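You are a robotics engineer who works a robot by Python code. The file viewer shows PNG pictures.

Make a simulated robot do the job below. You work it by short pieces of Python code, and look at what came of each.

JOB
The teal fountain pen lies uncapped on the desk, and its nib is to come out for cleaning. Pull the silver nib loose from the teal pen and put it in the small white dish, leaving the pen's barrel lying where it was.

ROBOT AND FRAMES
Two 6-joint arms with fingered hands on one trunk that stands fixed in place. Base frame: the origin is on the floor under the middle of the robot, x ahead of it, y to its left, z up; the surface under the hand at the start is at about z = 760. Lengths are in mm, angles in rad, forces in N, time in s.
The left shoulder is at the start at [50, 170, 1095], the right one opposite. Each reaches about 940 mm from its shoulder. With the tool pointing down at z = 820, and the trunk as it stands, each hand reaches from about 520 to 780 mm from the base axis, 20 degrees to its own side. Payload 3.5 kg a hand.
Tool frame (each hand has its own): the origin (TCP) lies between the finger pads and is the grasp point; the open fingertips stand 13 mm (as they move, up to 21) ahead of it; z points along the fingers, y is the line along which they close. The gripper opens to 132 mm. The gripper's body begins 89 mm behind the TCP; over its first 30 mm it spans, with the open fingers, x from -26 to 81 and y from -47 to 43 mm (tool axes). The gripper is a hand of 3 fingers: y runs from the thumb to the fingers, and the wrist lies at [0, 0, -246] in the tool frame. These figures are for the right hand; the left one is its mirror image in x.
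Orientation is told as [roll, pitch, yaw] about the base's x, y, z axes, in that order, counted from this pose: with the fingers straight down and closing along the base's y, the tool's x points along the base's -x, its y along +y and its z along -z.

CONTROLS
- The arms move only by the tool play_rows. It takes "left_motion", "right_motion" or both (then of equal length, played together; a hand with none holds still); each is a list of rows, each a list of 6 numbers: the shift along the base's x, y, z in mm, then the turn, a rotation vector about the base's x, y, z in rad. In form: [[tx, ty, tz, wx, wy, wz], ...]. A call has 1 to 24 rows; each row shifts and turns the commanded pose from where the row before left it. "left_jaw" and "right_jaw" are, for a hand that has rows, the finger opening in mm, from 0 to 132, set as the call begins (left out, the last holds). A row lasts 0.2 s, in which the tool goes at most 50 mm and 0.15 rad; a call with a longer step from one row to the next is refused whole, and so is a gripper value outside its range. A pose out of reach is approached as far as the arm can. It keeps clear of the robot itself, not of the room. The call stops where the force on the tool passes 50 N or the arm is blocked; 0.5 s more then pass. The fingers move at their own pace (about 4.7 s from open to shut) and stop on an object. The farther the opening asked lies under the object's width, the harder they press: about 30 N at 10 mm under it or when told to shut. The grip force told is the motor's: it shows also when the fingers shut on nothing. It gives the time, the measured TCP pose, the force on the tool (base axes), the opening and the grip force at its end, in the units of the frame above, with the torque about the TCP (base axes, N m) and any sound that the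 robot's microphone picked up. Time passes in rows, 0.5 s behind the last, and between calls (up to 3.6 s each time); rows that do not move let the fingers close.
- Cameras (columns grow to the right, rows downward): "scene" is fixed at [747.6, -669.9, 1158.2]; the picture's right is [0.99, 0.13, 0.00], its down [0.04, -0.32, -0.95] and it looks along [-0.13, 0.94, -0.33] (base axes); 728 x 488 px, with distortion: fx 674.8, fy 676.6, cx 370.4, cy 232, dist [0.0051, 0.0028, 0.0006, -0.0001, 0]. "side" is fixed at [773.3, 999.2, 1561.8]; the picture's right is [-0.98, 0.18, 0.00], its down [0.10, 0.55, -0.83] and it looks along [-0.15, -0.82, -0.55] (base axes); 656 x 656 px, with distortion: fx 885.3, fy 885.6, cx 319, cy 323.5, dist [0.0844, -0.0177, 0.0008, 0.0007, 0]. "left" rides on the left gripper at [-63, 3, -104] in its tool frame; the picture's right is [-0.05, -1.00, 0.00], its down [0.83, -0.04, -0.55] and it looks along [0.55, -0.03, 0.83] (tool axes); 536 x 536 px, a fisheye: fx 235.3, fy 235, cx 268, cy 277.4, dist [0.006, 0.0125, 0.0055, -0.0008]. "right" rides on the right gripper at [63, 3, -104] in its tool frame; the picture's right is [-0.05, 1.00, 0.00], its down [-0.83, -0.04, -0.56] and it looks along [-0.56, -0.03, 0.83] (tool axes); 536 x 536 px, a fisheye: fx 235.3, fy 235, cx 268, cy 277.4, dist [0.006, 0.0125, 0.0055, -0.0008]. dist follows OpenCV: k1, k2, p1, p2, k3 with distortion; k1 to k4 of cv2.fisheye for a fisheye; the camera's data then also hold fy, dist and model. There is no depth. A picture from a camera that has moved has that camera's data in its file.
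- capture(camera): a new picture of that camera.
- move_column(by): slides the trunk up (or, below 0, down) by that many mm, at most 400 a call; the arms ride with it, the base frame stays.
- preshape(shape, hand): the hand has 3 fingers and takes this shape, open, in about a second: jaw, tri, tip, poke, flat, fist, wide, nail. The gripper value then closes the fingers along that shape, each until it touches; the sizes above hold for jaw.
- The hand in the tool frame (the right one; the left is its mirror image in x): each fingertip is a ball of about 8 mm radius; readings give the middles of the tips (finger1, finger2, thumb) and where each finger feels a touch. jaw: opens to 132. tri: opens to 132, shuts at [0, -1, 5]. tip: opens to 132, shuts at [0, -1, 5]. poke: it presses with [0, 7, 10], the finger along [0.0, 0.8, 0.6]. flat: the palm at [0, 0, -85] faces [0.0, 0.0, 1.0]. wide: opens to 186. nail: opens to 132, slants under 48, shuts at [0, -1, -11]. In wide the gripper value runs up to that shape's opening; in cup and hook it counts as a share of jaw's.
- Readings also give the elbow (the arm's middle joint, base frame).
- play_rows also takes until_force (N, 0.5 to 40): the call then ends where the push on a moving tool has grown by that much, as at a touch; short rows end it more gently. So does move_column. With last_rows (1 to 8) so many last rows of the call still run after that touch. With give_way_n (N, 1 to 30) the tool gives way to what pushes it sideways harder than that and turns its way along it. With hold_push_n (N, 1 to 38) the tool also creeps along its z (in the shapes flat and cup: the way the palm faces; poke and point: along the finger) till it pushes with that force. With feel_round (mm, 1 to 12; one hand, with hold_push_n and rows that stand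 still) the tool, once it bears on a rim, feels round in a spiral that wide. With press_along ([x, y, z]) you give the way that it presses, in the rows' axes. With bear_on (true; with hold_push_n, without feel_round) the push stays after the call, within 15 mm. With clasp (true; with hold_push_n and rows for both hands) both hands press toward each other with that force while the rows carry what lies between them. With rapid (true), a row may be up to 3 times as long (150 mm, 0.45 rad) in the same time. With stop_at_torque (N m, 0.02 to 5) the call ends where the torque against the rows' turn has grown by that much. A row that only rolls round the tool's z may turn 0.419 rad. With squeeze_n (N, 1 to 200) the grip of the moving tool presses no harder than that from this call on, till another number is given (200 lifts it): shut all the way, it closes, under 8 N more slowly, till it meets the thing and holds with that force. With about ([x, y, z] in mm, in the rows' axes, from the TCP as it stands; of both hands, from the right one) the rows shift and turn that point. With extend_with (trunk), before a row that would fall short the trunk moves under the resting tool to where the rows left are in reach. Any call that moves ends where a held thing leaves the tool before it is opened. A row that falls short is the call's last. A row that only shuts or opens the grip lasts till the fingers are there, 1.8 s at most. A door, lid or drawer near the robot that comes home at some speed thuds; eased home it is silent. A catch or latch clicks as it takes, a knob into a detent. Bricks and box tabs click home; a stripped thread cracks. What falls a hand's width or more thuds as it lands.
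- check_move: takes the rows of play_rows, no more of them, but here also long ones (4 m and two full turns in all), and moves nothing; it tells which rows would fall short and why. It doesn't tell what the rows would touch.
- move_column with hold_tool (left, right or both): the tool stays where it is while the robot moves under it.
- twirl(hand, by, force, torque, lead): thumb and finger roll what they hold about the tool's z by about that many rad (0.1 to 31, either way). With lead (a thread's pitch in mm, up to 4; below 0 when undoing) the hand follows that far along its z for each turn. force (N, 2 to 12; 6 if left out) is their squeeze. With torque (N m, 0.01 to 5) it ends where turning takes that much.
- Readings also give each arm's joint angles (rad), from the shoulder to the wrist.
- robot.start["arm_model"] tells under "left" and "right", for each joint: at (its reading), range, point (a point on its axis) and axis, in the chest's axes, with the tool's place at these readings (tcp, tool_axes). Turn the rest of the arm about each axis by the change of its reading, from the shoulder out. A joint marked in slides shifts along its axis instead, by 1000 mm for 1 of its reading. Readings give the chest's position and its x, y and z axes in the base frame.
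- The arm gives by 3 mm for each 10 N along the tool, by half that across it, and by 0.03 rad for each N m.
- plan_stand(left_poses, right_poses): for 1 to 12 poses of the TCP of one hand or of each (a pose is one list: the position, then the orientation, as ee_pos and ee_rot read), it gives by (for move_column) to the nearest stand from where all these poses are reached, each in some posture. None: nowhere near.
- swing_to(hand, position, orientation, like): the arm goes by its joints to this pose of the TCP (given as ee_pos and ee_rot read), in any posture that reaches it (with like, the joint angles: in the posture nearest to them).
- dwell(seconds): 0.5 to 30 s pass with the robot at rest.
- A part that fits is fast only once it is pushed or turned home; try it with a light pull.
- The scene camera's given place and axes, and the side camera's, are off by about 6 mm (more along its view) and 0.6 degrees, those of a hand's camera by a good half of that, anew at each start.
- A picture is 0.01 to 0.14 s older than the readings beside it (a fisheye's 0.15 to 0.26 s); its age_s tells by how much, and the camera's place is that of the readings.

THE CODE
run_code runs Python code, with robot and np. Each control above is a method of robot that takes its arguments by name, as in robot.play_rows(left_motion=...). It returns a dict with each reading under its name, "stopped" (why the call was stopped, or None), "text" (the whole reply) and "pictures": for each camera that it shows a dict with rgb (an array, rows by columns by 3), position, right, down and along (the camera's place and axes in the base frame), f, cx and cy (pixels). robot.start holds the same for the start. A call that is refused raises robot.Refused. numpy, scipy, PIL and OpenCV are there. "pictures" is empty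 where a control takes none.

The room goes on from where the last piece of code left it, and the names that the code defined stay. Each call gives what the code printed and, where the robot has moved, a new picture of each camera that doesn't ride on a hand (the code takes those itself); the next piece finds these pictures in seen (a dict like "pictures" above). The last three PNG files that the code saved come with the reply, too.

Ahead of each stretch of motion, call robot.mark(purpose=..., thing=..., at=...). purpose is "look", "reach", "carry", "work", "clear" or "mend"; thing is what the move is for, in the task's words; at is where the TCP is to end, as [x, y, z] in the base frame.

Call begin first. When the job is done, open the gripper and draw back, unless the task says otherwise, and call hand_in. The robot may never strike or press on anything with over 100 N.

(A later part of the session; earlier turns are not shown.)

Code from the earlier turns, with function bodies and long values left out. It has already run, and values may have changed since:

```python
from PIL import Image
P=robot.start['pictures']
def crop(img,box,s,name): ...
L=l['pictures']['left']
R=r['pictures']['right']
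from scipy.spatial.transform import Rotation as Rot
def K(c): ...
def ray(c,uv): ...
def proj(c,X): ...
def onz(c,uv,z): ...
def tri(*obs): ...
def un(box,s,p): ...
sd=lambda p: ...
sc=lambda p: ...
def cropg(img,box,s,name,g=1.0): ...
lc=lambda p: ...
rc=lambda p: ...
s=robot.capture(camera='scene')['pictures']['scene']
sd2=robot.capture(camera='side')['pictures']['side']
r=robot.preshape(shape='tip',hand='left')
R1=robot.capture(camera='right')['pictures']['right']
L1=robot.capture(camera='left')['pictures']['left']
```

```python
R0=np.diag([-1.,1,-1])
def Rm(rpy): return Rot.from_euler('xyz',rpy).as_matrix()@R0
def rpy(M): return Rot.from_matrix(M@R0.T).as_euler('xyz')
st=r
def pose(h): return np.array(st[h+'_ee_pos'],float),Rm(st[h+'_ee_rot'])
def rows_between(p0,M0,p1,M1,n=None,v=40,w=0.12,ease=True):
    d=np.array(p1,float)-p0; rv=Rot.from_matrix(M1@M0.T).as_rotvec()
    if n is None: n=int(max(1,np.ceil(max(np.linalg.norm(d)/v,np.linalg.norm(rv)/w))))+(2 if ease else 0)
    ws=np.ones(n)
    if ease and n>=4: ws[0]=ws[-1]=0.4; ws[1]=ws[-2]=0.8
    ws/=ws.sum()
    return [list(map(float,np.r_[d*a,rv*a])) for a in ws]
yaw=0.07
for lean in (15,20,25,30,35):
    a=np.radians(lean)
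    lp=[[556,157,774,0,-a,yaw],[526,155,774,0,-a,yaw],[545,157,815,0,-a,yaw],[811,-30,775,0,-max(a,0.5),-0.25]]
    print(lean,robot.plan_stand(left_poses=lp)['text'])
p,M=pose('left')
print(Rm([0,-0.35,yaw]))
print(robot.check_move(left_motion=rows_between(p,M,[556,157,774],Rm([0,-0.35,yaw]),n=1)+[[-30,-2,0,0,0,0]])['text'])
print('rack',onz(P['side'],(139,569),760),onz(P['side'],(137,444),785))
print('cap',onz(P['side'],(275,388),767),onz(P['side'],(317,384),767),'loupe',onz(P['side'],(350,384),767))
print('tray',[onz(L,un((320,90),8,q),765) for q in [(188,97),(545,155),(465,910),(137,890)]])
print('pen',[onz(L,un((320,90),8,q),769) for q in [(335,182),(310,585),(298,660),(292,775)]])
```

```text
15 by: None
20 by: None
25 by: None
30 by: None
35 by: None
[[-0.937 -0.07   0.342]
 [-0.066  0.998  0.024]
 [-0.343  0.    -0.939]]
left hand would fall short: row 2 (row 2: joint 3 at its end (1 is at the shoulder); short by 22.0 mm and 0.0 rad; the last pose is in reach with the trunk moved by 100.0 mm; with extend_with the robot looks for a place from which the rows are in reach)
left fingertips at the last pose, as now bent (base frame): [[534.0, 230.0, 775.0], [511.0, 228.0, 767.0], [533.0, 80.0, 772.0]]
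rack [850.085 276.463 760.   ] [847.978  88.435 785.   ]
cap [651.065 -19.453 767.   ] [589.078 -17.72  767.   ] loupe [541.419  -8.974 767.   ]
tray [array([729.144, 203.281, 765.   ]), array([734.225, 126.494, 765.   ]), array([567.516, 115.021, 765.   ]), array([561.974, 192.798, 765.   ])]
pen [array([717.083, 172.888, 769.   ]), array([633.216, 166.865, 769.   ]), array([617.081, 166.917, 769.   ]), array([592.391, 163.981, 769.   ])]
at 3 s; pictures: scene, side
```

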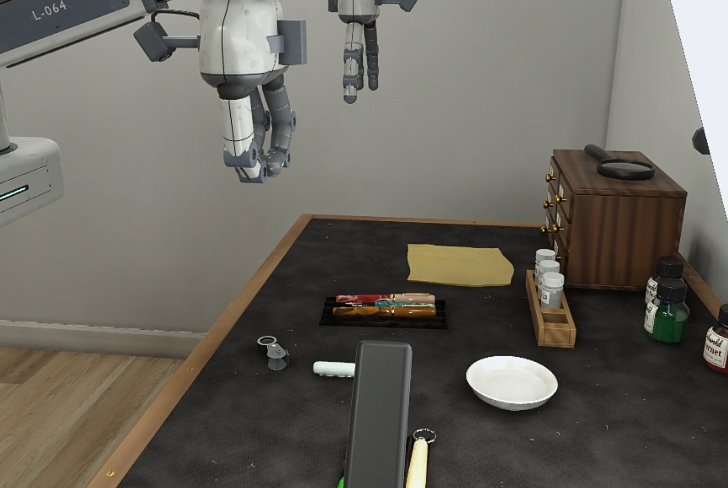

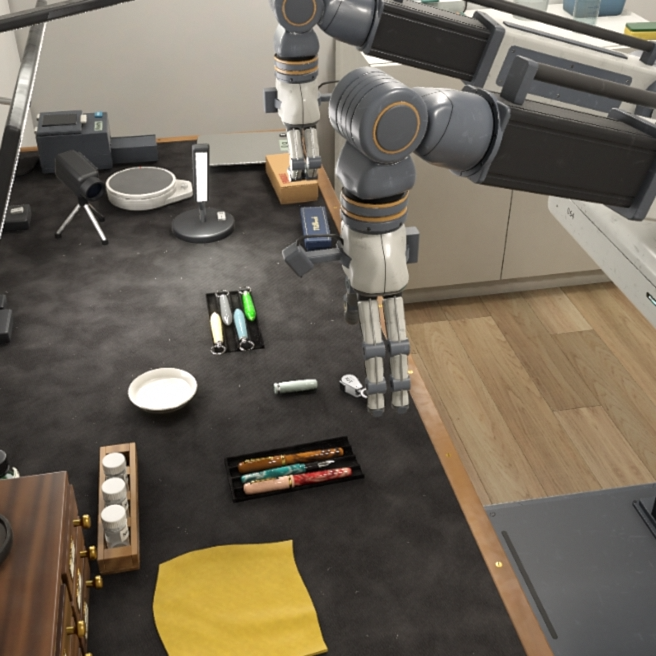

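```python
def show(r,hands=('left','right')):
    print('t',r['time'],'stopped',r['stopped'])
    for h in hands:
        for k in r:
            if k.startswith(h+'_') : print(' ',k,r[k])
    print([l for l in r['text'].split('\n') if not l.startswith(('left_','right_','time','chest axes'))])
robot.mark(purpose='reach',thing="teal pen's barrel",at=[695,170,785])
st=robot.preshape(shape='tip',hand='right'); show(st,('right',))
robot.mark(purpose='reach',thing="silver nib",at=[575,180,880])
p,M=pose('left')
st=robot.play_rows(left_motion=rows_between(p,M,[575,180,880],Rm([0,-0.1,0.07]),n=14),left_jaw=22); show(st)
L2=robot.capture(camera='left')['pictures']['left']; stL2=st
cropg(L2['rgb'],(0,0,536,536),2,'c.png',0.7)
```

```text
t 3.9 stopped None
  right_ee_pos [582.7, -173.2, 1014.3]
  right_ee_rot [-0.001, 0.003, -0.001]
  right_contact_force [-0.3, -0.3, 1.0]
  right_ft_torque [0.02, 0.06, -0.02]
  right_width 132.2
  right_gripper_force 0.1
  right_shape tip
  right_fingertips [[11.4, 77.7, 4.7], [-11.6, 78.1, 4.4], [-0.5, -77.3, 4.3]]
  right_joint angles [0.007, 1.874, 0.0, 0.138, 0.0, -1.876, -1.578]
  right_elbow [490.0, -173.5, 1232.6]
['trunk travel left (down, up): [-580.0, 130.0]', 'chest position: [2.9, 0.7, 1095.2]']
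t 8.0 stopped None
  left_ee_pos [575.1, 178.0, 882.3]
  left_ee_rot [-0.003, -0.1, 0.07]
  left_contact_force [0.7, 0.3, 0.1]
  left_ft_torque [0.05, 0.0, -0.01]
  left_width 20.8
  left_gripper_force 0.1
  left_shape tip
  left_fingertips [[-12.0, 18.4, 4.7], [12.2, 19.0, 4.8], [0.2, -19.7, 3.7]]
  left_joint angles [0.016, 1.637, 0.0, 0.08, -0.003, -1.538, 1.625]
  left_elbow [447.2, 174.7, 1117.9]
  right_ee_pos [583.3, -174.4, 1014.9]
  right_ee_rot [-0.001, 0.003, -0.001]
  right_contact_force [0.4, 0.0, -0.6]
  right_ft_torque [0.02, 0.0, 0.01]
  right_width 132.2
  right_gripper_force 0.1
  right_shape tip
  right_fingertips [[12.7, 74.5, 5.0], [-12.1, 74.1, 3.7], [0.3, -74.7, 4.4]]
  right_joint angles [0.007, 1.874, 0.0, 0.138, 0.0, -1.874, -1.578]
  right_elbow [487.9, -173.0, 1232.6]
["left joints allow a turn about the tool's z of: [4.538, -1.396]", 'trunk travel left (down, up): [-580.0, 130.0]', 'chest position: [2.8, 0.5, 1095.2]']
at 8 s; pictures: scene, side, c.png
```

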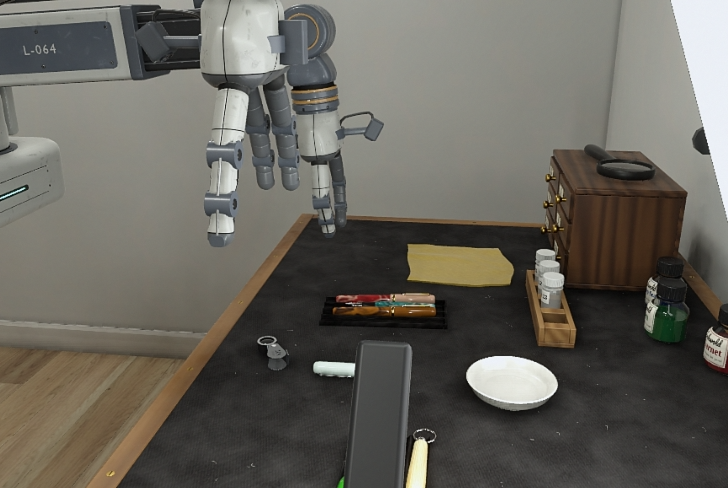

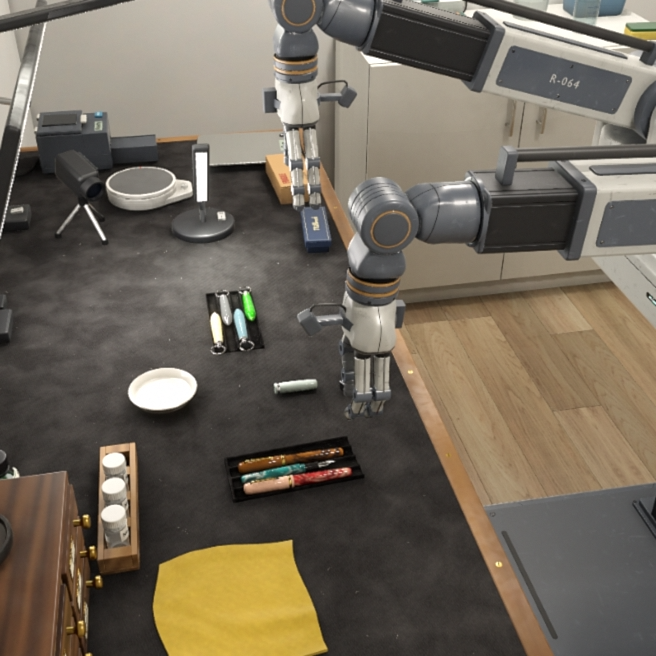

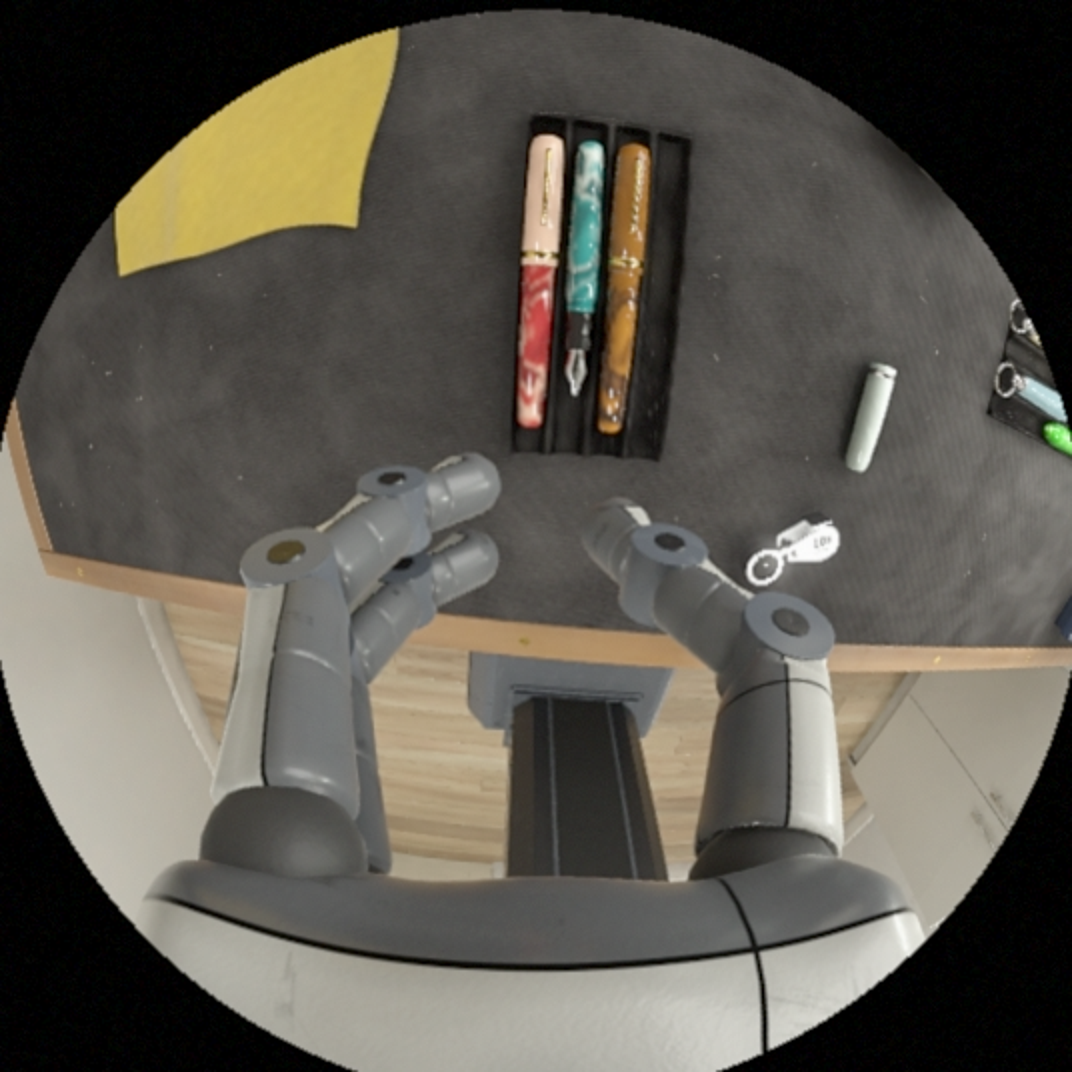

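```python
cropg(L2['rgb'],(250,140,330,240),10,'a.png',0.7)
cropg(L2['rgb'],(245,45,355,165),8,'b.png',0.7)
cropg(L2['rgb'],(160,210,370,320),5,'c.png',0.8)
def toolcam(c,s,h):
    p=np.array(s[h+'_ee_pos']);M=Rm(s[h+'_ee_rot']); d=dict(c)
    d['position']=M.T@(c['position']-p)
    for k in('right','down','along'): d[k]=M.T@c[k]
    return d
TL=toolcam(L2,stL2,'left'); print({k:TL[k] for k in('position','right','down','along')})
def onx(c,uv,x):
    o,d=ray(c,uv); return o+d*(x-o[0])/d[0]
print('tip21 finger',onx(TL,(286/2,551/2),-24.5),onx(TL,(392/2,478/2),-23))
print('tip21 thumb',onx(TL,(791/2,622/2),-13.5),onx(TL,(670/2,541/2),-12))
print('open finger',onx(TL,(106,286),-24.5),onx(TL,(121,245),-23))
print('open thumb',onx(TL,(418,320),-13.5),onx(TL,(406,277),-12))
print(proj(TL,np.array(stL2['left_fingertips']))*2)
```

```text
{'position': array([ -61.777,    4.923, -102.962]), 'right': array([-0.051, -0.999,  0.001]), 'down': array([ 0.83 , -0.043, -0.556]), 'along': array([ 0.555, -0.028,  0.832])}
tip21 finger [-24.5    40.894 -48.975] [-23.     31.752 -19.43 ]
tip21 thumb [-13.5   -42.048 -48.278] [-12.    -25.928 -20.907]
open finger [-24.5    51.193 -55.409] [-23.     63.989 -25.341]
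open thumb [-13.5   -49.554 -53.175] [-12.    -61.077 -23.113]
[[472.614 479.209]
 [472.089 558.246]
 [616.757 529.503]]
at 8 s; pictures: a.png, b.png, c.png
```

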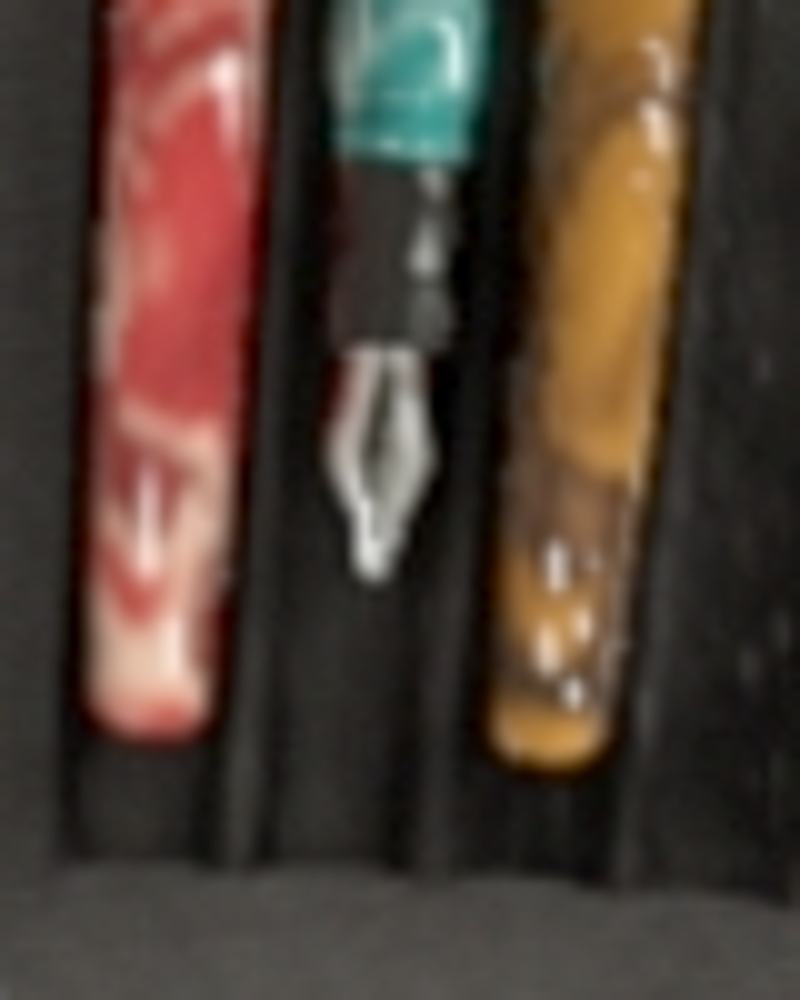

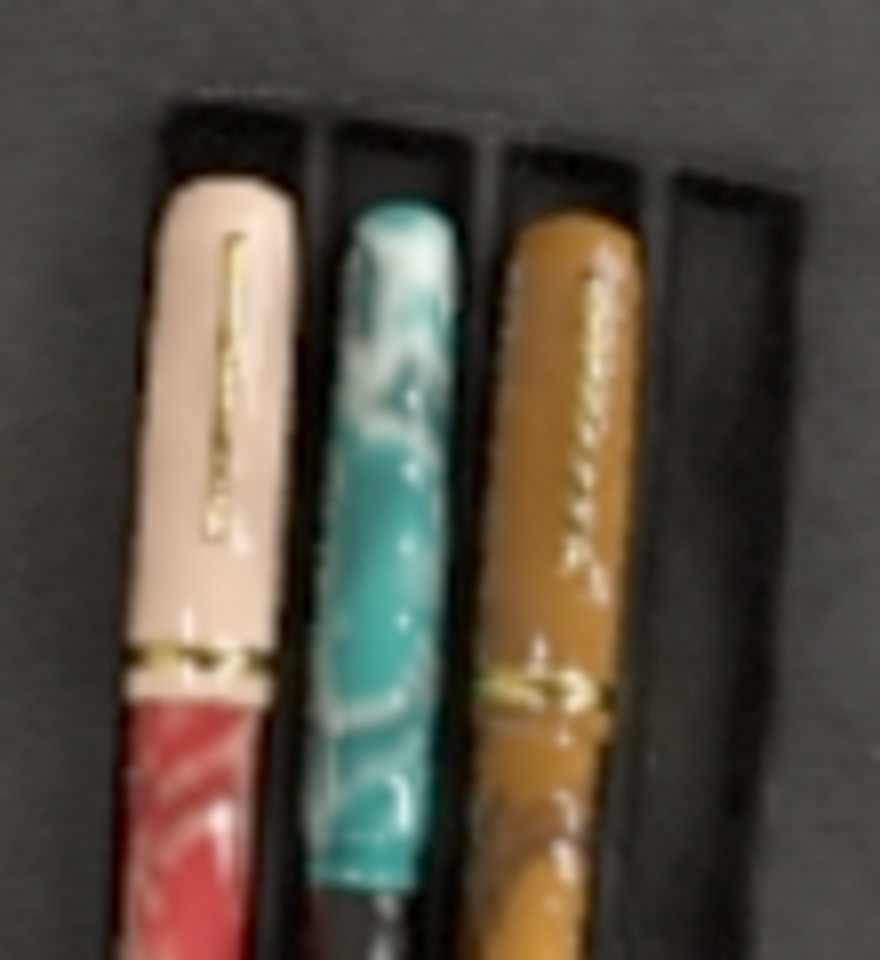

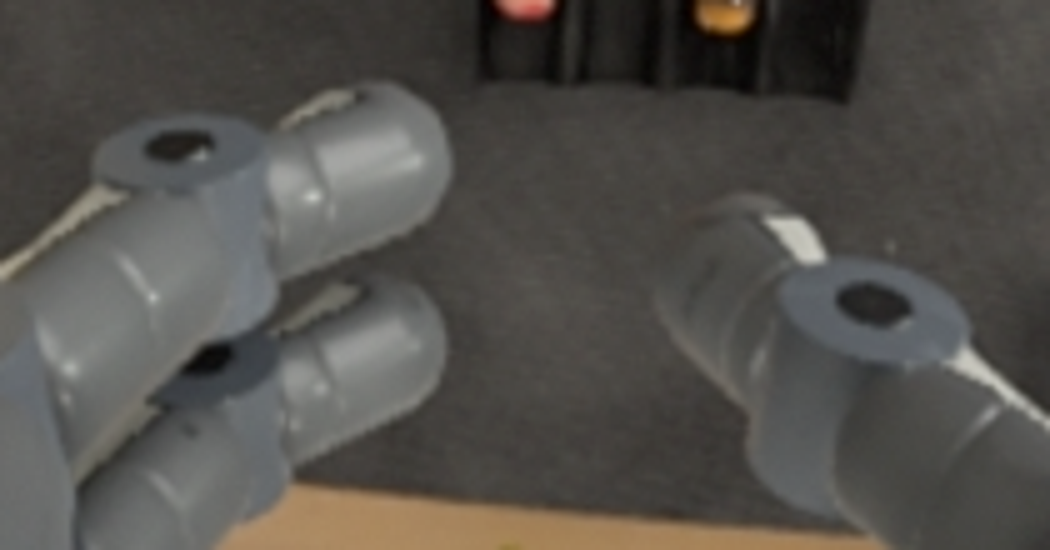

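```python
from PIL import ImageDraw
def sph(c,X,r=8,n=60):
    v=np.array(X,float)-c['position'];D=np.linalg.norm(v);v/=D
    a=np.cross(v,[0.3,0.5,0.8]);a/=np.linalg.norm(a);b=np.cross(v,a);s=r/D
    t=np.linspace(0,2*np.pi,n,endpoint=False)
    return proj(c,c['position']+D*(np.sqrt(1-s*s)*v+s*(np.outer(np.cos(t),a)+np.outer(np.sin(t),b))))
def over(c,box,s,pts=(),g=0.8,grid=0,name=None,st_=False):
    a=c['rgb'][box[1]:box[3],box[0]:box[2]].astype(float)
    if st_: lo,hi=np.percentile(a,(1,97)); a=np.clip((a-lo)/(hi-lo),0,1)*255
    a=(255*(a/255.)**g).astype(np.uint8)
    im=Image.fromarray(a); im=im.resize((im.width*s,im.height*s),Image.BICUBIC); d=ImageDraw.Draw(im)
    for P_,col in pts:
        for u,v in np.atleast_2d(P_):
            x=(u-box[0]+.5)*s-.5;y=(v-box[1]+.5)*s-.5; d.ellipse([x-1.2,y-1.2,x+1.2,y+1.2],fill=col)
    if name: im.save(name)
    return im
def hcat(ims,name):
    W=sum(i.width for i in ims);H=max(i.height for i in ims);o=Image.new('RGB',(W,H));x=0
    for i in ims:o.paste(i,(x,0));x+=i.width
    o.save(name)
TL0=toolcam(L,robot.start,'left');TR0=toolcam(R,robot.start,'right')
for T in(TL0,TR0):print({k:T[k] for k in('position','right','down','along')})
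def withimg(T,c): d=dict(T);d['rgb']=c['rgb'];return d
T=withimg(TL0,L2)
over(T,(205,215,335,305),9,[(sph(T,x),'red') for x in stL2['left_fingertips']],name='a.png',st_=True)
pts=[(sph(TL0,x,n=30),'red') for x in robot.start['left_fingertips']]
ptr=[(sph(TR0,x,n=30),'red') for x in robot.start['right_fingertips']]
hcat([over(TL0,(115,215,170,295),7,pts,st_=True),over(TL0,(370,240,420,320),7,pts,st_=True),over(TR0,(120,240,170,320),7,ptr,st_=True),over(TR0,(365,215,420,295),7,ptr,st_=True)],'b.png')
def tips(s,h): return np.array(s[h+'_ee_pos'])+np.array(s[h+'_fingertips'])@Rm(s[h+'_ee_rot']).T
S2=seen['scene'];D2=seen['side']
al=np.r_[tips(stL2,'left'),tips(stL2,'right')]
hcat([over(S2,(310,205,355,245),9,[(sph(S2,x,n=20),'red') for x in al]),over(S2,(200,165,305,255),5,[(sph(S2,x,n=20),'red') for x in al]),over(D2,(340,390,392,430),9,[(sph(D2,x,n=20),'red') for x in al])],'c.png')
```

```text
{'position': array([ -61.589,    4.611, -105.414]), 'right': array([-0.051, -0.999, -0.001]), 'down': array([ 0.831, -0.042, -0.555]), 'along': array([ 0.554, -0.03 ,  0.832])}
{'position': array([  64.213,    4.333, -102.912]), 'right': array([-0.051,  0.999, -0.001]), 'down': array([-0.83 , -0.043, -0.556]), 'along': array([-0.556, -0.027,  0.831])}
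at 8 s; pictures: a.png, b.png, c.png
```

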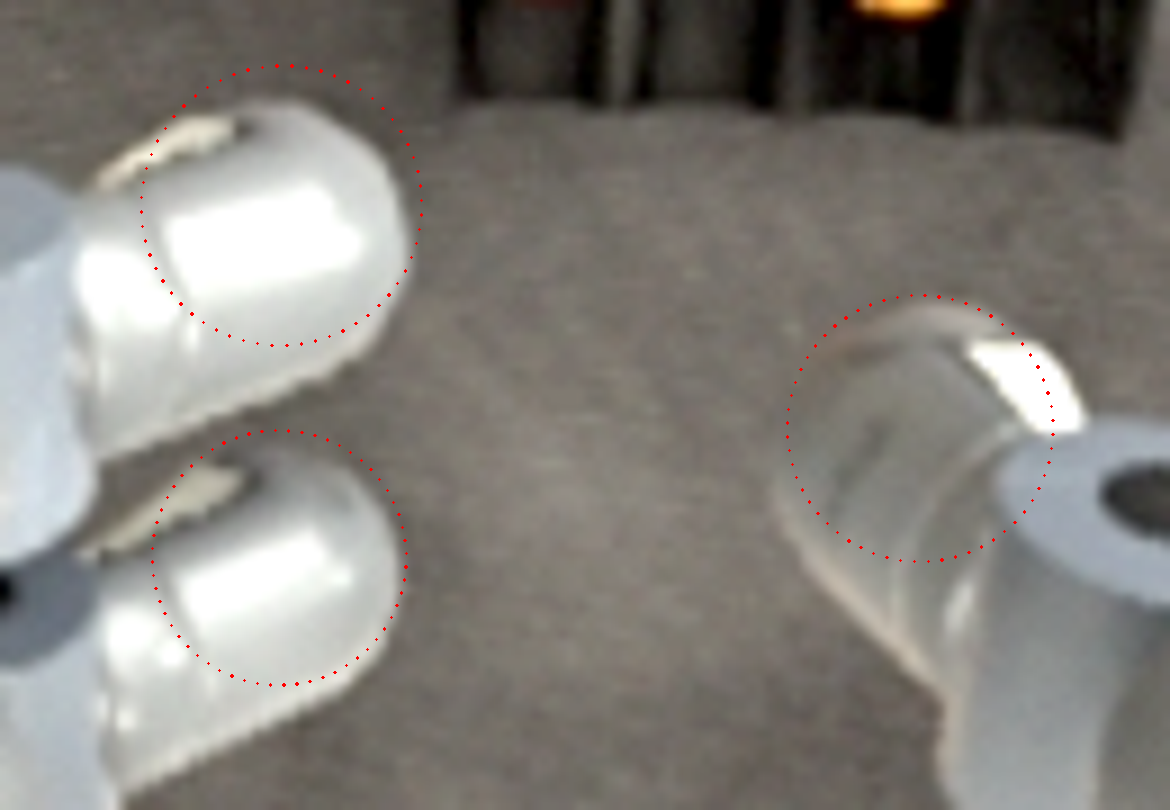

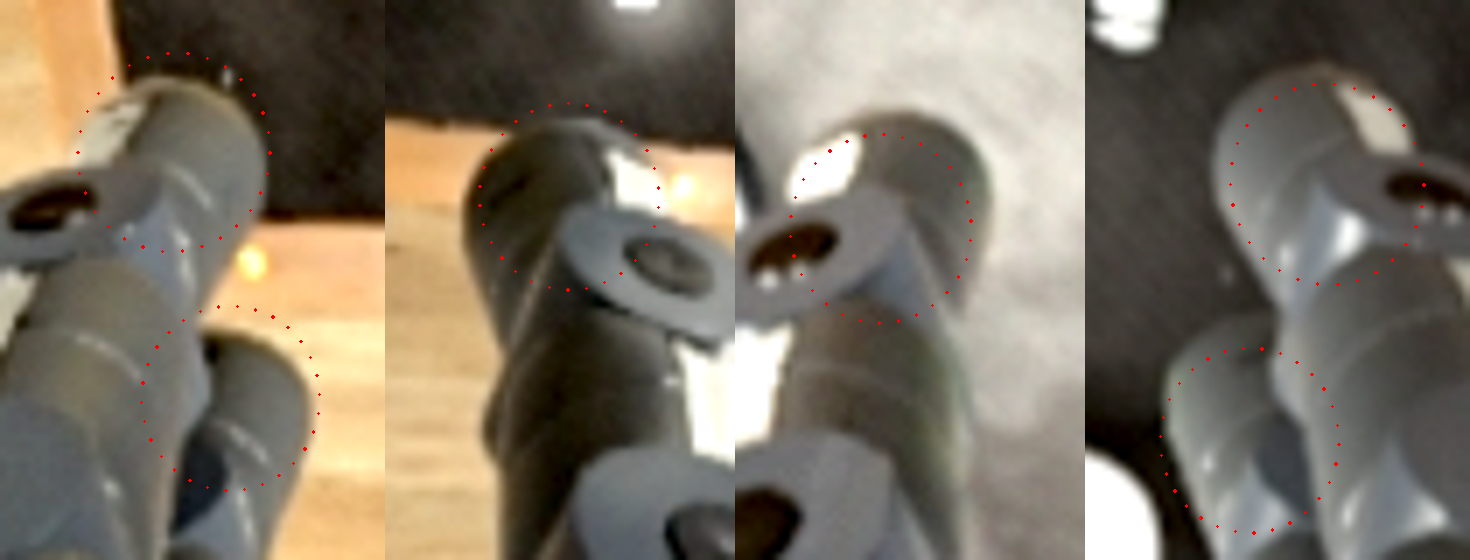

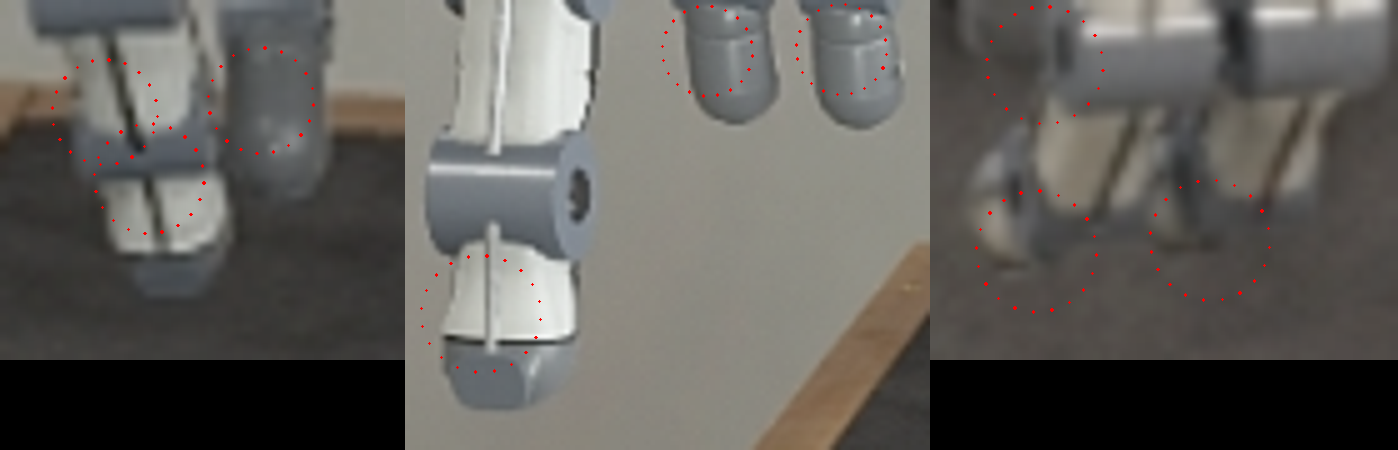

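```python
from scipy.optimize import least_squares
MOUNT={'left':np.array([-63.,3,-104]),'right':np.array([63.,3,-104])}
def CM(c): return np.stack([c['right'],c['down'],c['along']],1)
def orth(M): u,s,v=np.linalg.svd(M); return u@v
AX={'left':orth((CM(TL0)+CM(TL))/2),'right':orth(CM(TR0))}
def tool_from_cam(c,h):
    M=orth(CM(c))@AX[h].T; return c['position']-M@MOUNT[h],M
def nomcam(h,c):
    d=dict(c); d['position']=MOUNT[h].copy(); d['right'],d['down'],d['along']=AX[h].T; return d
def adj(c,x):
    d=dict(c);M=CM(c); d['position']=c['position']+M@x[:3]; M2=M@Rot.from_rotvec(x[3:6]).as_matrix()
    d['right'],d['down'],d['along']=M2.T; return d
print(tool_from_cam(L,'left')[0],tool_from_cam(L1,'left')[0],tool_from_cam(L2,'left')[0],tool_from_cam(R,'right')[0],tool_from_cam(R1,'right')[0])
A_=lambda p:('left',L2,un((250,140),10,p)); B_=lambda p:('left',L2,un((245,45),8,p))
SD=lambda p:('side',)+sd(p); SC=lambda p:('scene',)+sc(p); LC=lambda p:('left',)+lc(p); RC=lambda p:('right',)+rc(p)
feat={
'teal start':[SD((635,297)),SC((457,203)),LC((310,585)),RC((355,460)),A_((405,158))],
'teal end':[SD((183,380)),SC((878,215)),LC((335,182)),RC((285,812)),B_((403,202))],
'red tail':[SD((960,325)),SC((182,165)),LC((192,840)),RC((460,198)),A_((148,738))],
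'pink end':[SD((200,447)),SC((876,168)),LC((243,166)),RC((350,813)),B_((232,178))],
'brown tail':[SD((903,185)),SC((160,250)),LC((360,852)),RC((325,190)),A_((550,765))],
'brown end':[SD((163,300)),SC((882,255)),LC((428,195)),RC((218,828)),B_((580,215))],
'nib tip':[SD((838,256)),SC((248,200)),A_((373,583))],
'nib base':[SD((722,278)),SC((364,205)),LC((298,660)),A_((385,347))],
'tray c1':[SD((1043,358)),LC((137,890)),RC((492,127)),A_((55,858))],
'tray c2':[SD((925,85)),SC((68,340)),LC((465,910)),RC((205,113)),('left',L2,un((205,215),9,(1120,138)))],
'screw':[('left',L,(240,255.5)),('left',L2,(40,285.5))],
'screw2':[('left',L2,(262,320.7)),('right',R,(370,92.7)),('side',P['side'],(410,371))],
}
feat.pop('screw2');feat.pop('screw')
NL=nomcam('left',L);NR=nomcam('right',R)
op=np.array([[12,74,5.1],[-12,74,5.1],[0,-75,3.9]]);mir=np.array([-1,1,1])
known=[('left',NL,un((205,215),9,q),X,1.0) for q,X in zip([(270,240),(272,573),(915,449)],[[-12,18.7,4.8],[12,18.7,4.8],[0,-19.7,3.8]])]
known+=[('left',NL,q,X,1.0) for q,X in zip([un((115,215),7,(170,174)),un((115,215),7,(222,423)),un((370,240),7,(177,221))],op*mir)]
known+=[('right',NR,q,X,1.0) for q,X in zip([un((365,215),7,(224,162)),un((365,215),7,(167,405)),un((120,240),7,(158,213))],op)]
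pl,Ml=tool_from_cam(L2,'left');pr,Mr=tool_from_cam(R,'right')
tl=pl+np.array([[-12,18.7,4.8],[12,18.7,4.8],[0,-19.7,3.8]])@Ml.T; tr=pr+op@Mr.T
known+=[('scene',S2,un((310,205),9,(280,150)),tl[0],1),('scene',S2,un((310,205),9,(170,237)),tl[2],1)]
known+=[('scene',S2,un((200,165),5,q),X,1.2) for q,X in zip([(328,80),(454,85),(106,347)],tr)]
known+=[('side',D2,un((340,390),9,q),X,1.2) for q,X in zip([(98,205),(275,193)],tl[:2])]
cams=['scene','side','left','right']
def BA():
    names=list(feat)
    x0=np.r_[np.zeros(24),np.concatenate([tri(*[(c,uv) for _,c,uv in feat[n]])[0] for n in names])]
    def res(x):
        o=[];cx={n:x[6*i:6*i+6] for i,n in enumerate(cams)}
        for n in cams:
            s=1 if n in('scene','side') else .5
            o+=list(cx[n]/(s*np.array([5,5,8,.008,.008,.008])))
        for j,n in enumerate(names):
            for cn,c,uv in feat[n]: o+=list((proj(adj(c,cx[cn]),x[24+3*j:27+3*j])[0]-uv)/0.7)
        for cn,c,uv,X,s in known: o+=list((proj(adj(c,cx[cn]),np.array(X,float))[0]-uv)/s)
        return np.array(o)
    s=least_squares(res,x0,loss='soft_l1',x_scale='jac')
    cov=np.linalg.inv(s.jac.T@s.jac);sg=np.sqrt(np.diag(cov))
    CX={n:s.x[6*i:6*i+6] for i,n in enumerate(cams)};F={n:s.x[24+3*j:27+3*j] for j,n in enumerate(names)}
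    print('rms',np.sqrt(np.mean(s.fun**2)),'max',np.abs(s.fun).max())
    for n in cams:print(n,CX[n])
    for j,n in enumerate(names):print(n,F[n].round(1),sg[24+3*j:27+3*j].round(1))
    return CX,F
CX,F=BA()
c=adj(L2,CX['left']);z=F['teal start'][2]
for n,a,b in [('barrel',B_((315,620)),B_((440,630))),('barrel tail',B_((343,280)),B_((456,288))),('section',A_((333,320)),A_((447,326))),('shoulder',A_((328,455)),A_((437,460))),('nib base',A_((347,355)),A_((422,358))),('cap',B_((135,560)),B_((282,572)))]:
    a=onz(c,a[2],z);b=onz(c,b[2],z);print(n,np.linalg.norm(a-b).round(1),((a+b)/2).round(1))
print('dish',tri((adj(P['side'],CX['side']),(162.5,387)),(adj(P['scene'],CX['scene']),(512,379))))
```

```text
[ 593.22   311.608 1045.806] [ 593.292  310.156 1044.273] [573.82  179.936 881.151] [ 582.285 -172.367 1013.615] [ 581.645 -173.886 1014.461]
rms 0.5237337952014662 max 2.257038754158996
scene [-0.671 -0.891 -7.972  0.006 -0.004  0.003]
side [-0.475  0.995 -1.209 -0.006  0.004  0.002]
left [-1.626  0.369 -0.421  0.003  0.004 -0.002]
right [ 0.87   0.449 -1.107 -0.002 -0.     0.009]
teal start [635.3 167.5 769.2] [0.7 0.7 1.3]
teal end [718.8 173.8 769.4] [0.8 0.7 1.3]
red tail [577.  183.6 767.1] [0.7 0.7 1.3]
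pink end [717.9 193.  771. ] [0.8 0.8 1.3]
brown tail [579.6 144.6 766.9] [0.7 0.7 1.2]
brown end [720.7 154.  770.5] [0.8 0.8 1.3]
nib tip [595.3 164.5 769.5] [0.7 0.7 1.3]
nib base [617.9 166.6 769. ] [0.7 0.7 1.3]
tray c1 [562.8 191.5 763.2] [0.8 0.8 1.6]
tray c2 [568.4 114.3 762.1] [0.7 1.  1.3]
barrel 14.0 [666.4 169.9 769.2]
barrel tail 12.6 [708.4 172.8 769.2]
section 10.5 [620.  166.5 769.2]
shoulder 10.2 [607.3 165.4 769.2]
nib base 6.9 [616.8 166.5 769.2]
cap 16.3 [670.7 189.4 769.2]
dish (array([809.3, -22.5, 778. ]), [1.1, 1.1])
at 8 s; pictures: none, as the robot has not moved
```

```python
from scipy.spatial.transform import Slerp
from scipy.interpolate import CubicSpline
yaw=0.075; av=np.array([np.cos(yaw),np.sin(yaw),0]); Z=np.array([0,0,1.]); lv=np.cross(Z,av)
def axis_at(x): return np.array([635.3,167.6,769.2])+av*(x-635.3)/av[0]
cmd={'left':[np.array([574.7,180.2,880.6]),Rm([-0.001,-0.1,0.07])],'right':[np.array([582.8,-173.5,1014.4]),Rm([-0.001,0.003,-0.001])]}
ML=Rot.from_rotvec(lv*-np.radians(8)).as_matrix()@Rm([0,0,yaw-np.pi/2])
thL=np.array([0,-64,4.]); print(ML,rpy(ML))
lam=np.radians(52)
pt=np.array([-0.48,0.877,0.04]);pt/=np.linalg.norm(pt);qt=np.cross(pt,Z);qt/=np.linalg.norm(qt);zt=np.cross(qt,pt)
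def MRf(lam,av=av):
    zb=np.sin(lam)*av-np.cos(lam)*Z;qb=np.cos(lam)*av+np.sin(lam)*Z
    return np.stack([qb,np.cross(zb,qb),zb],1)@np.stack([qt,pt,zt],1).T
MR=MRf(lam);pin=np.array([-6.2,0,4.3]);print(MR,rpy(MR))
def path(h,pts,M1,n,rotfrac=1.0,start=None):
    p0,M0=start or cmd[h]; Pp=np.array([p0]+[np.array(p,float) for p in pts]); s=np.r_[0,np.cumsum(np.linalg.norm(np.diff(Pp,axis=0),axis=1)+1e-6)]; s/=s[-1]
    f=CubicSpline(s,Pp,bc_type='natural')
    ws=np.ones(n)
    if n>=4: ws[0]=ws[-1]=0.4; ws[1]=ws[-2]=0.8
    t=np.r_[0,np.cumsum(ws)]/ws.sum(); rv=Rot.from_matrix(M1@M0.T).as_rotvec(); tr=np.clip(t/rotfrac,0,1)
    return [list(map(float,np.r_[f(t[i+1])-f(t[i]),rv*(tr[i+1]-tr[i])])) for i in range(n)]
def play(l=None,r=None,**k):
    global st
    kw=dict(k)
    if l is not None: kw['left_motion']=l
    if r is not None: kw['right_motion']=r
    st=robot.play_rows(**kw)
    for h,rows in(('left',l),('right',r)):
        for w in rows or []:
            cmd[h]=[cmd[h][0]+np.array(w[:3]),Rot.from_rotvec(w[3:]).as_matrix()@cmd[h][1]]
    return st
press=axis_at(680)+Z*15.8
pL=press+Z*14-ML@thL; print('pL',pL)
pinch=axis_at(554)+Z*1.3
pR1=np.array([520,70,820.]); pRw=pinch-av*30+Z*14-MR@pin; pRp=pinch-MR@pin
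lr=path('left',[[680,180,850],pL],ML,24); rr=path('right',[[545,-70,880],pR1],MR,24)
print(np.linalg.norm(np.array(rr)[:,3:],axis=1).max())
print(robot.check_move(left_motion=lr,right_motion=rr)['text'])
l2=path('left',[pL],ML,3)+[[0,0,-14,0,0,0],list(-54*av)+[0,0,0]]+[[0]*6]*3
r2=path('right',[pR1],MR,3)+[[0]*6]*2+[list(pRw-pR1)+[0,0,0],list(pRp-pRw)+[0,0,0],list(-32*av)+[0,0,0]]
print(robot.check_move(left_motion=l2,right_motion=r2)['text'])
```

```text
[[-0.075  0.987  0.139]
 [ 0.997  0.074  0.01 ]
 [-0.     0.139 -0.99 ]] [ 0.14   0.    -1.496]
[[ 0.518  0.333  0.788]
 [ 0.52  -0.854  0.019]
 [ 0.679  0.4   -0.615]] [ 0.576  0.747 -2.354]
pL [742.644 175.666 811.868]
0.11798434069639577
right hand would fall short: row 11, 12, 13, 14, 15, 16, 17, 18, 19, 20, 21, 22, 23, 24 (row 11: joint 3 at its end (1 is at the shoulder); short by 10.0 mm and 0.087 rad; the last pose is in reach with the trunk moved by -400.0 mm; with extend_with the robot looks for a place from which the rows are in reach)
left fingertips at the last pose, as now bent (base frame): [[764.0, 165.0, 811.0], [762.0, 189.0, 811.0], [724.0, 174.0, 806.0]]
right fingertips at the last pose, as now bent (base frame): [[555.0, 13.0, 857.0], [542.0, 1.0, 841.0], [498.0, 134.0, 789.0]]
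right hand would fall short: row 2, 3, 4, 5, 6, 7, 8 (row 2: joint 3 at its end (1 is at the shoulder); short by 70.0 mm and 0.576 rad; another posture of the arm reaches the last pose; with extend_with the robot looks for a place from which the rows are in reach)
left fingertips at the last pose, as now bent (base frame): [[710.0, 161.0, 797.0], [708.0, 185.0, 797.0], [670.0, 170.0, 792.0]]
right fingertips at the last pose, as now bent (base frame): [[557.0, 106.0, 814.0], [544.0, 93.0, 798.0], [500.0, 226.0, 747.0]]
at 8 s; pictures: scene, side
```

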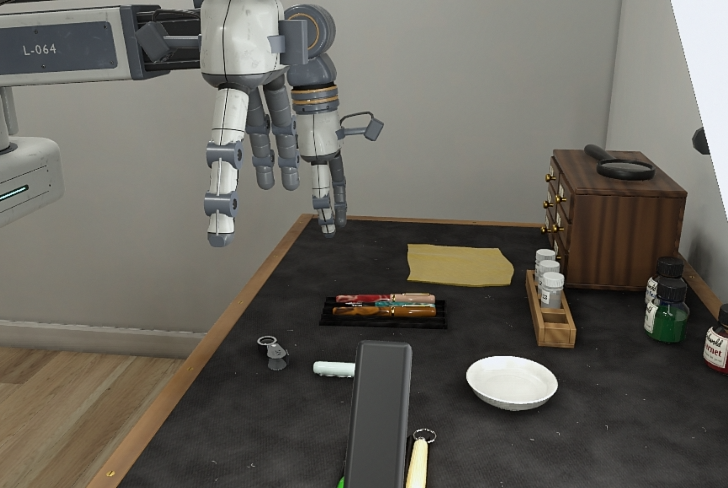

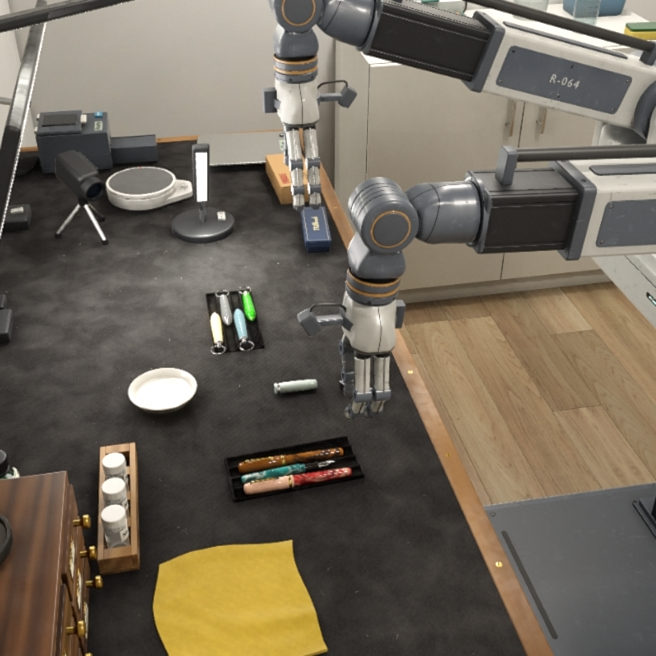

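```python
AM=robot.start['arm_model']
def fk(h,q):
    m=AM[h];T=np.eye(4);pts=[]
    for i in range(7):
        d=q[i]-m['at'][i];ax=np.array(m['axis'][i]);p=np.array(m['point'][i]);E=np.eye(4)
        pts.append(T[:3,:3]@p+T[:3,3])
        if m['slides'][i]:E[:3,3]=ax*1000*d
        else: E[:3,:3]=Rot.from_rotvec(ax*d).as_matrix();E[:3,3]=p-E[:3,:3]@p
        T=T@E
    C=np.array(st['chest axes']).T;o=np.array(st['chest position'])
    return o+C@(T[:3,:3]@m['tcp']+T[:3,3]),C@T[:3,:3]@np.array(m['tool_axes']).T,[o+C@p for p in pts]
def ik(h,p,M,q0):
    def res(q): a,B,_=fk(h,q); return np.r_[(a-p)/300,Rot.from_matrix(B@M.T).as_rotvec(),q[2]]
    return least_squares(res,q0).x
def segd(a0,a1,b0,b1):
    t=np.linspace(0,1,40)[:,None];A=a0+t*(a1-a0);B=b0+t*(b1-b0);return np.linalg.norm(A[:,None]-B[None],axis=2).min()
def sim(l,r,every=2):
    cur={h:[cmd[h][0].copy(),cmd[h][1].copy()] for h in cmd};q={h:np.array(st[h+'_joint angles']) for h in cmd}
    for i in range(len(l)):
        o={}
        for h,rows in(('left',l),('right',r)):
            w=rows[i];cur[h]=[cur[h][0]+w[:3],Rot.from_rotvec(w[3:]).as_matrix()@cur[h][1]];q[h]=ik(h,*cur[h],q[h]);o[h]=fk(h,q[h])
        if i%every==every-1: print(i,'L',q['left'][[3,5,6]].round(2),'R',cur['right'][0].round(),q['right'][[0,1,3,4,5,6]].round(3),'gap',segd(o['left'][2][1],o['left'][2][5],o['right'][2][1],o['right'][2][5]).round())
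pR1=np.array([570,55,830.]);MR1=MRf(np.radians(33))
rr=path('right',[[595,-50,900],pR1],MR1,24)
r2=path('right',[[545,120,805],pRw],MR,8,start=(pR1,MR1))+[list(pRp-pRw)+[0,0,0],list(-32*av)+[0,0,0]]
l2=[[0,0,-14,0,0,0],list(-54*av)+[0,0,0]]+[[0]*6]*8
sim(lr+l2,rr+r2)
print(robot.check_move(left_motion=lr,right_motion=rr)['text'])
la=path('left',[[680,180,850],pL],ML,12);ra=path('right',[[595,-50,900],pR1],MR1,12)
print(robot.check_move(left_motion=la+l2,right_motion=ra+r2)['text'])
```

```text
1 L [ 0.09 -1.52  1.54] R [ 585. -162. 1003.] [ 0.003  1.852  0.132  0.039 -1.841 -1.429] gap 340.0
3 L [ 0.1  -1.51  1.4 ] R [ 589. -143.  984.] [-0.005  1.818  0.122  0.099 -1.772 -1.188] gap 340.0
5 L [ 0.12 -1.5   1.26] R [ 592. -124.  965.] [-0.018  1.784  0.11   0.147 -1.687 -0.95 ] gap 340.0
7 L [ 0.13 -1.49  1.13] R [ 595. -105.  947.] [-0.038  1.747  0.095  0.18  -1.59  -0.712] gap 335.0
9 L [ 0.15 -1.48  0.99] R [596. -86. 929.] [-0.067  1.709  0.078  0.196 -1.481 -0.47 ] gap 318.0
11 L [ 0.16 -1.46  0.85] R [596. -65. 912.] [-0.106  1.669  0.061  0.191 -1.365 -0.217] gap 297.0
13 L [ 0.18 -1.45  0.71] R [594. -45. 896.] [-0.158  1.626  0.045  0.162 -1.247  0.054] gap 272.0
15 L [ 0.19 -1.43  0.57] R [591. -24. 881.] [-0.224  1.583  0.031  0.102 -1.135  0.352] gap 244.0
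17 L [ 0.2  -1.41  0.43] R [586.  -2. 866.] [-0.301  1.54   0.022  0.007 -1.039  0.684] gap 212.0
19 L [ 0.22 -1.4   0.29] R [580.  20. 852.] [-0.387  1.497  0.019 -0.118 -0.973  1.05 ] gap 178.0
21 L [ 0.23 -1.38  0.16] R [574.  42. 838.] [-0.476  1.458  0.023 -0.261 -0.948  1.436] gap 143.0
23 L [ 0.24 -1.37  0.07] R [570.  55. 830.] [-0.529  1.438  0.029 -0.343 -0.954  1.667] gap 123.0
25 L [ 0.19 -1.34  0.08] R [563.  75. 822.] [-0.59   1.398  0.025 -0.436 -0.891  1.787] gap 105.0
27 L [ 0.19 -1.34  0.08] R [550. 109. 809.] [-0.695  1.331  0.024 -0.624 -0.815  2.021] gap 98.0
29 L [ 0.19 -1.34  0.08] R [534. 143. 798.] [-0.802  1.265  0.03  -0.84  -0.786  2.283] gap 112.0
31 L [ 0.19 -1.34  0.08] R [524. 162. 791.] [-0.867  1.228  0.036 -0.97  -0.794  2.439] gap 123.0
33 L [ 0.19 -1.34  0.08] R [522. 162. 777.] [-0.87   1.199  0.039 -0.995 -0.78   2.476] gap 135.0
every row is in reach
left fingertips at the last pose, as now bent (base frame): [[764.0, 165.0, 811.0], [762.0, 189.0, 811.0], [724.0, 174.0, 806.0]]
right fingertips at the last pose, as now bent (base frame): [[615.0, -1.0, 855.0], [598.0, -14.0, 844.0], [539.0, 118.0, 807.0]]
every row is in reach
left fingertips at the last pose, as now bent (base frame): [[710.0, 161.0, 797.0], [708.0, 185.0, 797.0], [670.0, 170.0, 792.0]]
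right fingertips at the last pose, as now bent (base frame): [[557.0, 105.0, 814.0], [545.0, 93.0, 798.0], [501.0, 226.0, 747.0]]
at 8 s; pictures: scene, side
```

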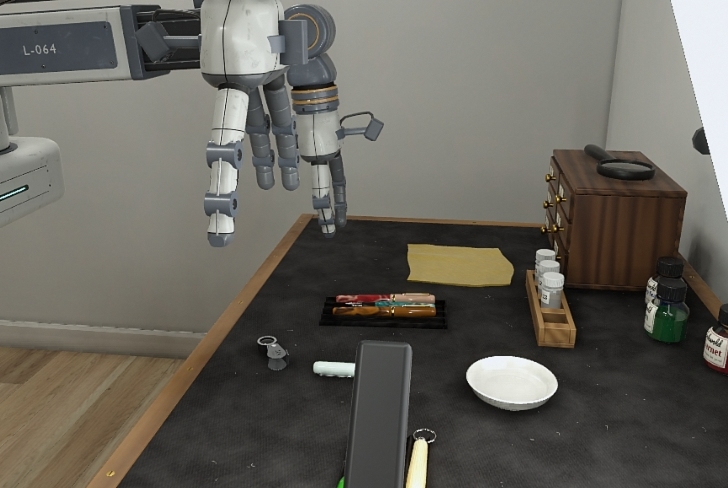

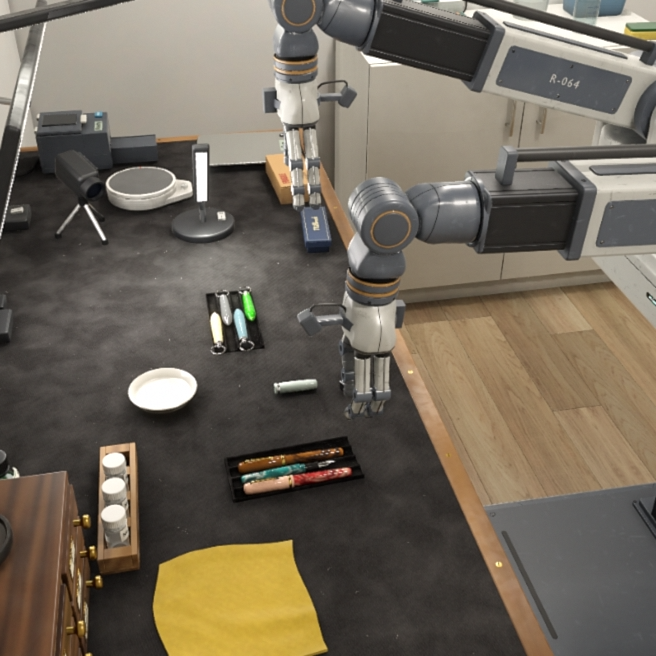

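```python
MR=Rot.from_rotvec(av*np.radians(5)).as_matrix()@MRf(lam)
pR1=np.array([562,95,805.])
rr=path('right',[[612,-35,890],pR1],MR,24)
sim(lr,rr)
ck=robot.check_move(left_motion=lr,right_motion=rr)['text'];print(ck)
if ck.startswith('every row'):
    robot.mark(purpose='reach',thing="teal pen's barrel",at=[float(x) for x in (pL-Z*14).round()])
    play(lr,rr,left_jaw=110,right_jaw=14);show(st);print(cmd['left'][0],cmd['right'][0])
    L3=robot.capture(camera='left')['pictures']['left'];R3=robot.capture(camera='right')['pictures']['right'];st3=st
    print(tool_from_cam(L3,'left')[0],tool_from_cam(R3,'right')[0])
    for c,h,n in((L3,'left','a.png'),(R3,'right','b.png')):
        ca=adj(c,CX[h]);over(ca,(0,0,536,536),2,[(proj(ca,np.array(list(F.values()))),'lime')],name=n,g=0.7)
```

```text
1 L [ 0.09 -1.52  1.54] R [ 588. -160. 1001.] [ 0.01   1.847  0.134  0.064 -1.835 -1.435] gap 340.0
3 L [ 0.1  -1.51  1.4 ] R [ 596. -137.  979.] [ 0.013  1.804  0.126  0.165 -1.75  -1.207] gap 340.0
5 L [ 0.12 -1.5   1.26] R [ 604. -115.  958.] [ 0.011  1.758  0.113  0.251 -1.64  -0.989] gap 340.0
7 L [ 0.13 -1.49  1.13] R [609. -92. 937.] [-0.001  1.707  0.095  0.32  -1.507 -0.778] gap 340.0
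9 L [ 0.15 -1.48  0.99] R [613. -68. 917.] [-0.026  1.652  0.073  0.37  -1.353 -0.567] gap 334.0
11 L [ 0.16 -1.46  0.85] R [613. -45. 897.] [-0.066  1.591  0.05   0.396 -1.178 -0.348] gap 314.0
13 L [ 0.18 -1.45  0.71] R [610. -21. 879.] [-0.126  1.524  0.026  0.388 -0.986 -0.104] gap 289.0
15 L [ 0.19 -1.43  0.57] R [603.   4. 862.] [-0.21   1.453  0.004  0.322 -0.785  0.198] gap 259.0
17 L [ 0.2  -1.41  0.43] R [594.  29. 846.] [-0.318  1.381 -0.01   0.141 -0.598  0.619] gap 227.0
19 L [ 0.22 -1.4   0.29] R [582.  54. 830.] [-0.445  1.315 -0.014 -0.231 -0.486  1.242] gap 194.0
21 L [ 0.23 -1.38  0.16] R [570.  80. 814.] [-0.581  1.261 -0.006 -0.677 -0.516  1.949] gap 166.0
23 L [ 0.24 -1.37  0.07] R [562.  95. 805.] [-0.661  1.237  0.005 -0.86  -0.594  2.291] gap 153.0
right hand would fall short: row 17, 18, 19, 20, 21, 22, 23 (row 17: joint 3 at its end (1 is at the shoulder); short by 8.0 mm and 0.052 rad; another posture of the arm reaches the last pose; with extend_with the robot looks for a place from which the rows are in reach)
left fingertips at the last pose, as now bent (base frame): [[764.0, 165.0, 811.0], [762.0, 189.0, 811.0], [724.0, 174.0, 806.0]]
right fingertips at the last pose, as now bent (base frame): [[597.0, 35.0, 836.0], [585.0, 24.0, 819.0], [540.0, 162.0, 780.0]]
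at 8 s; pictures: scene, side
```

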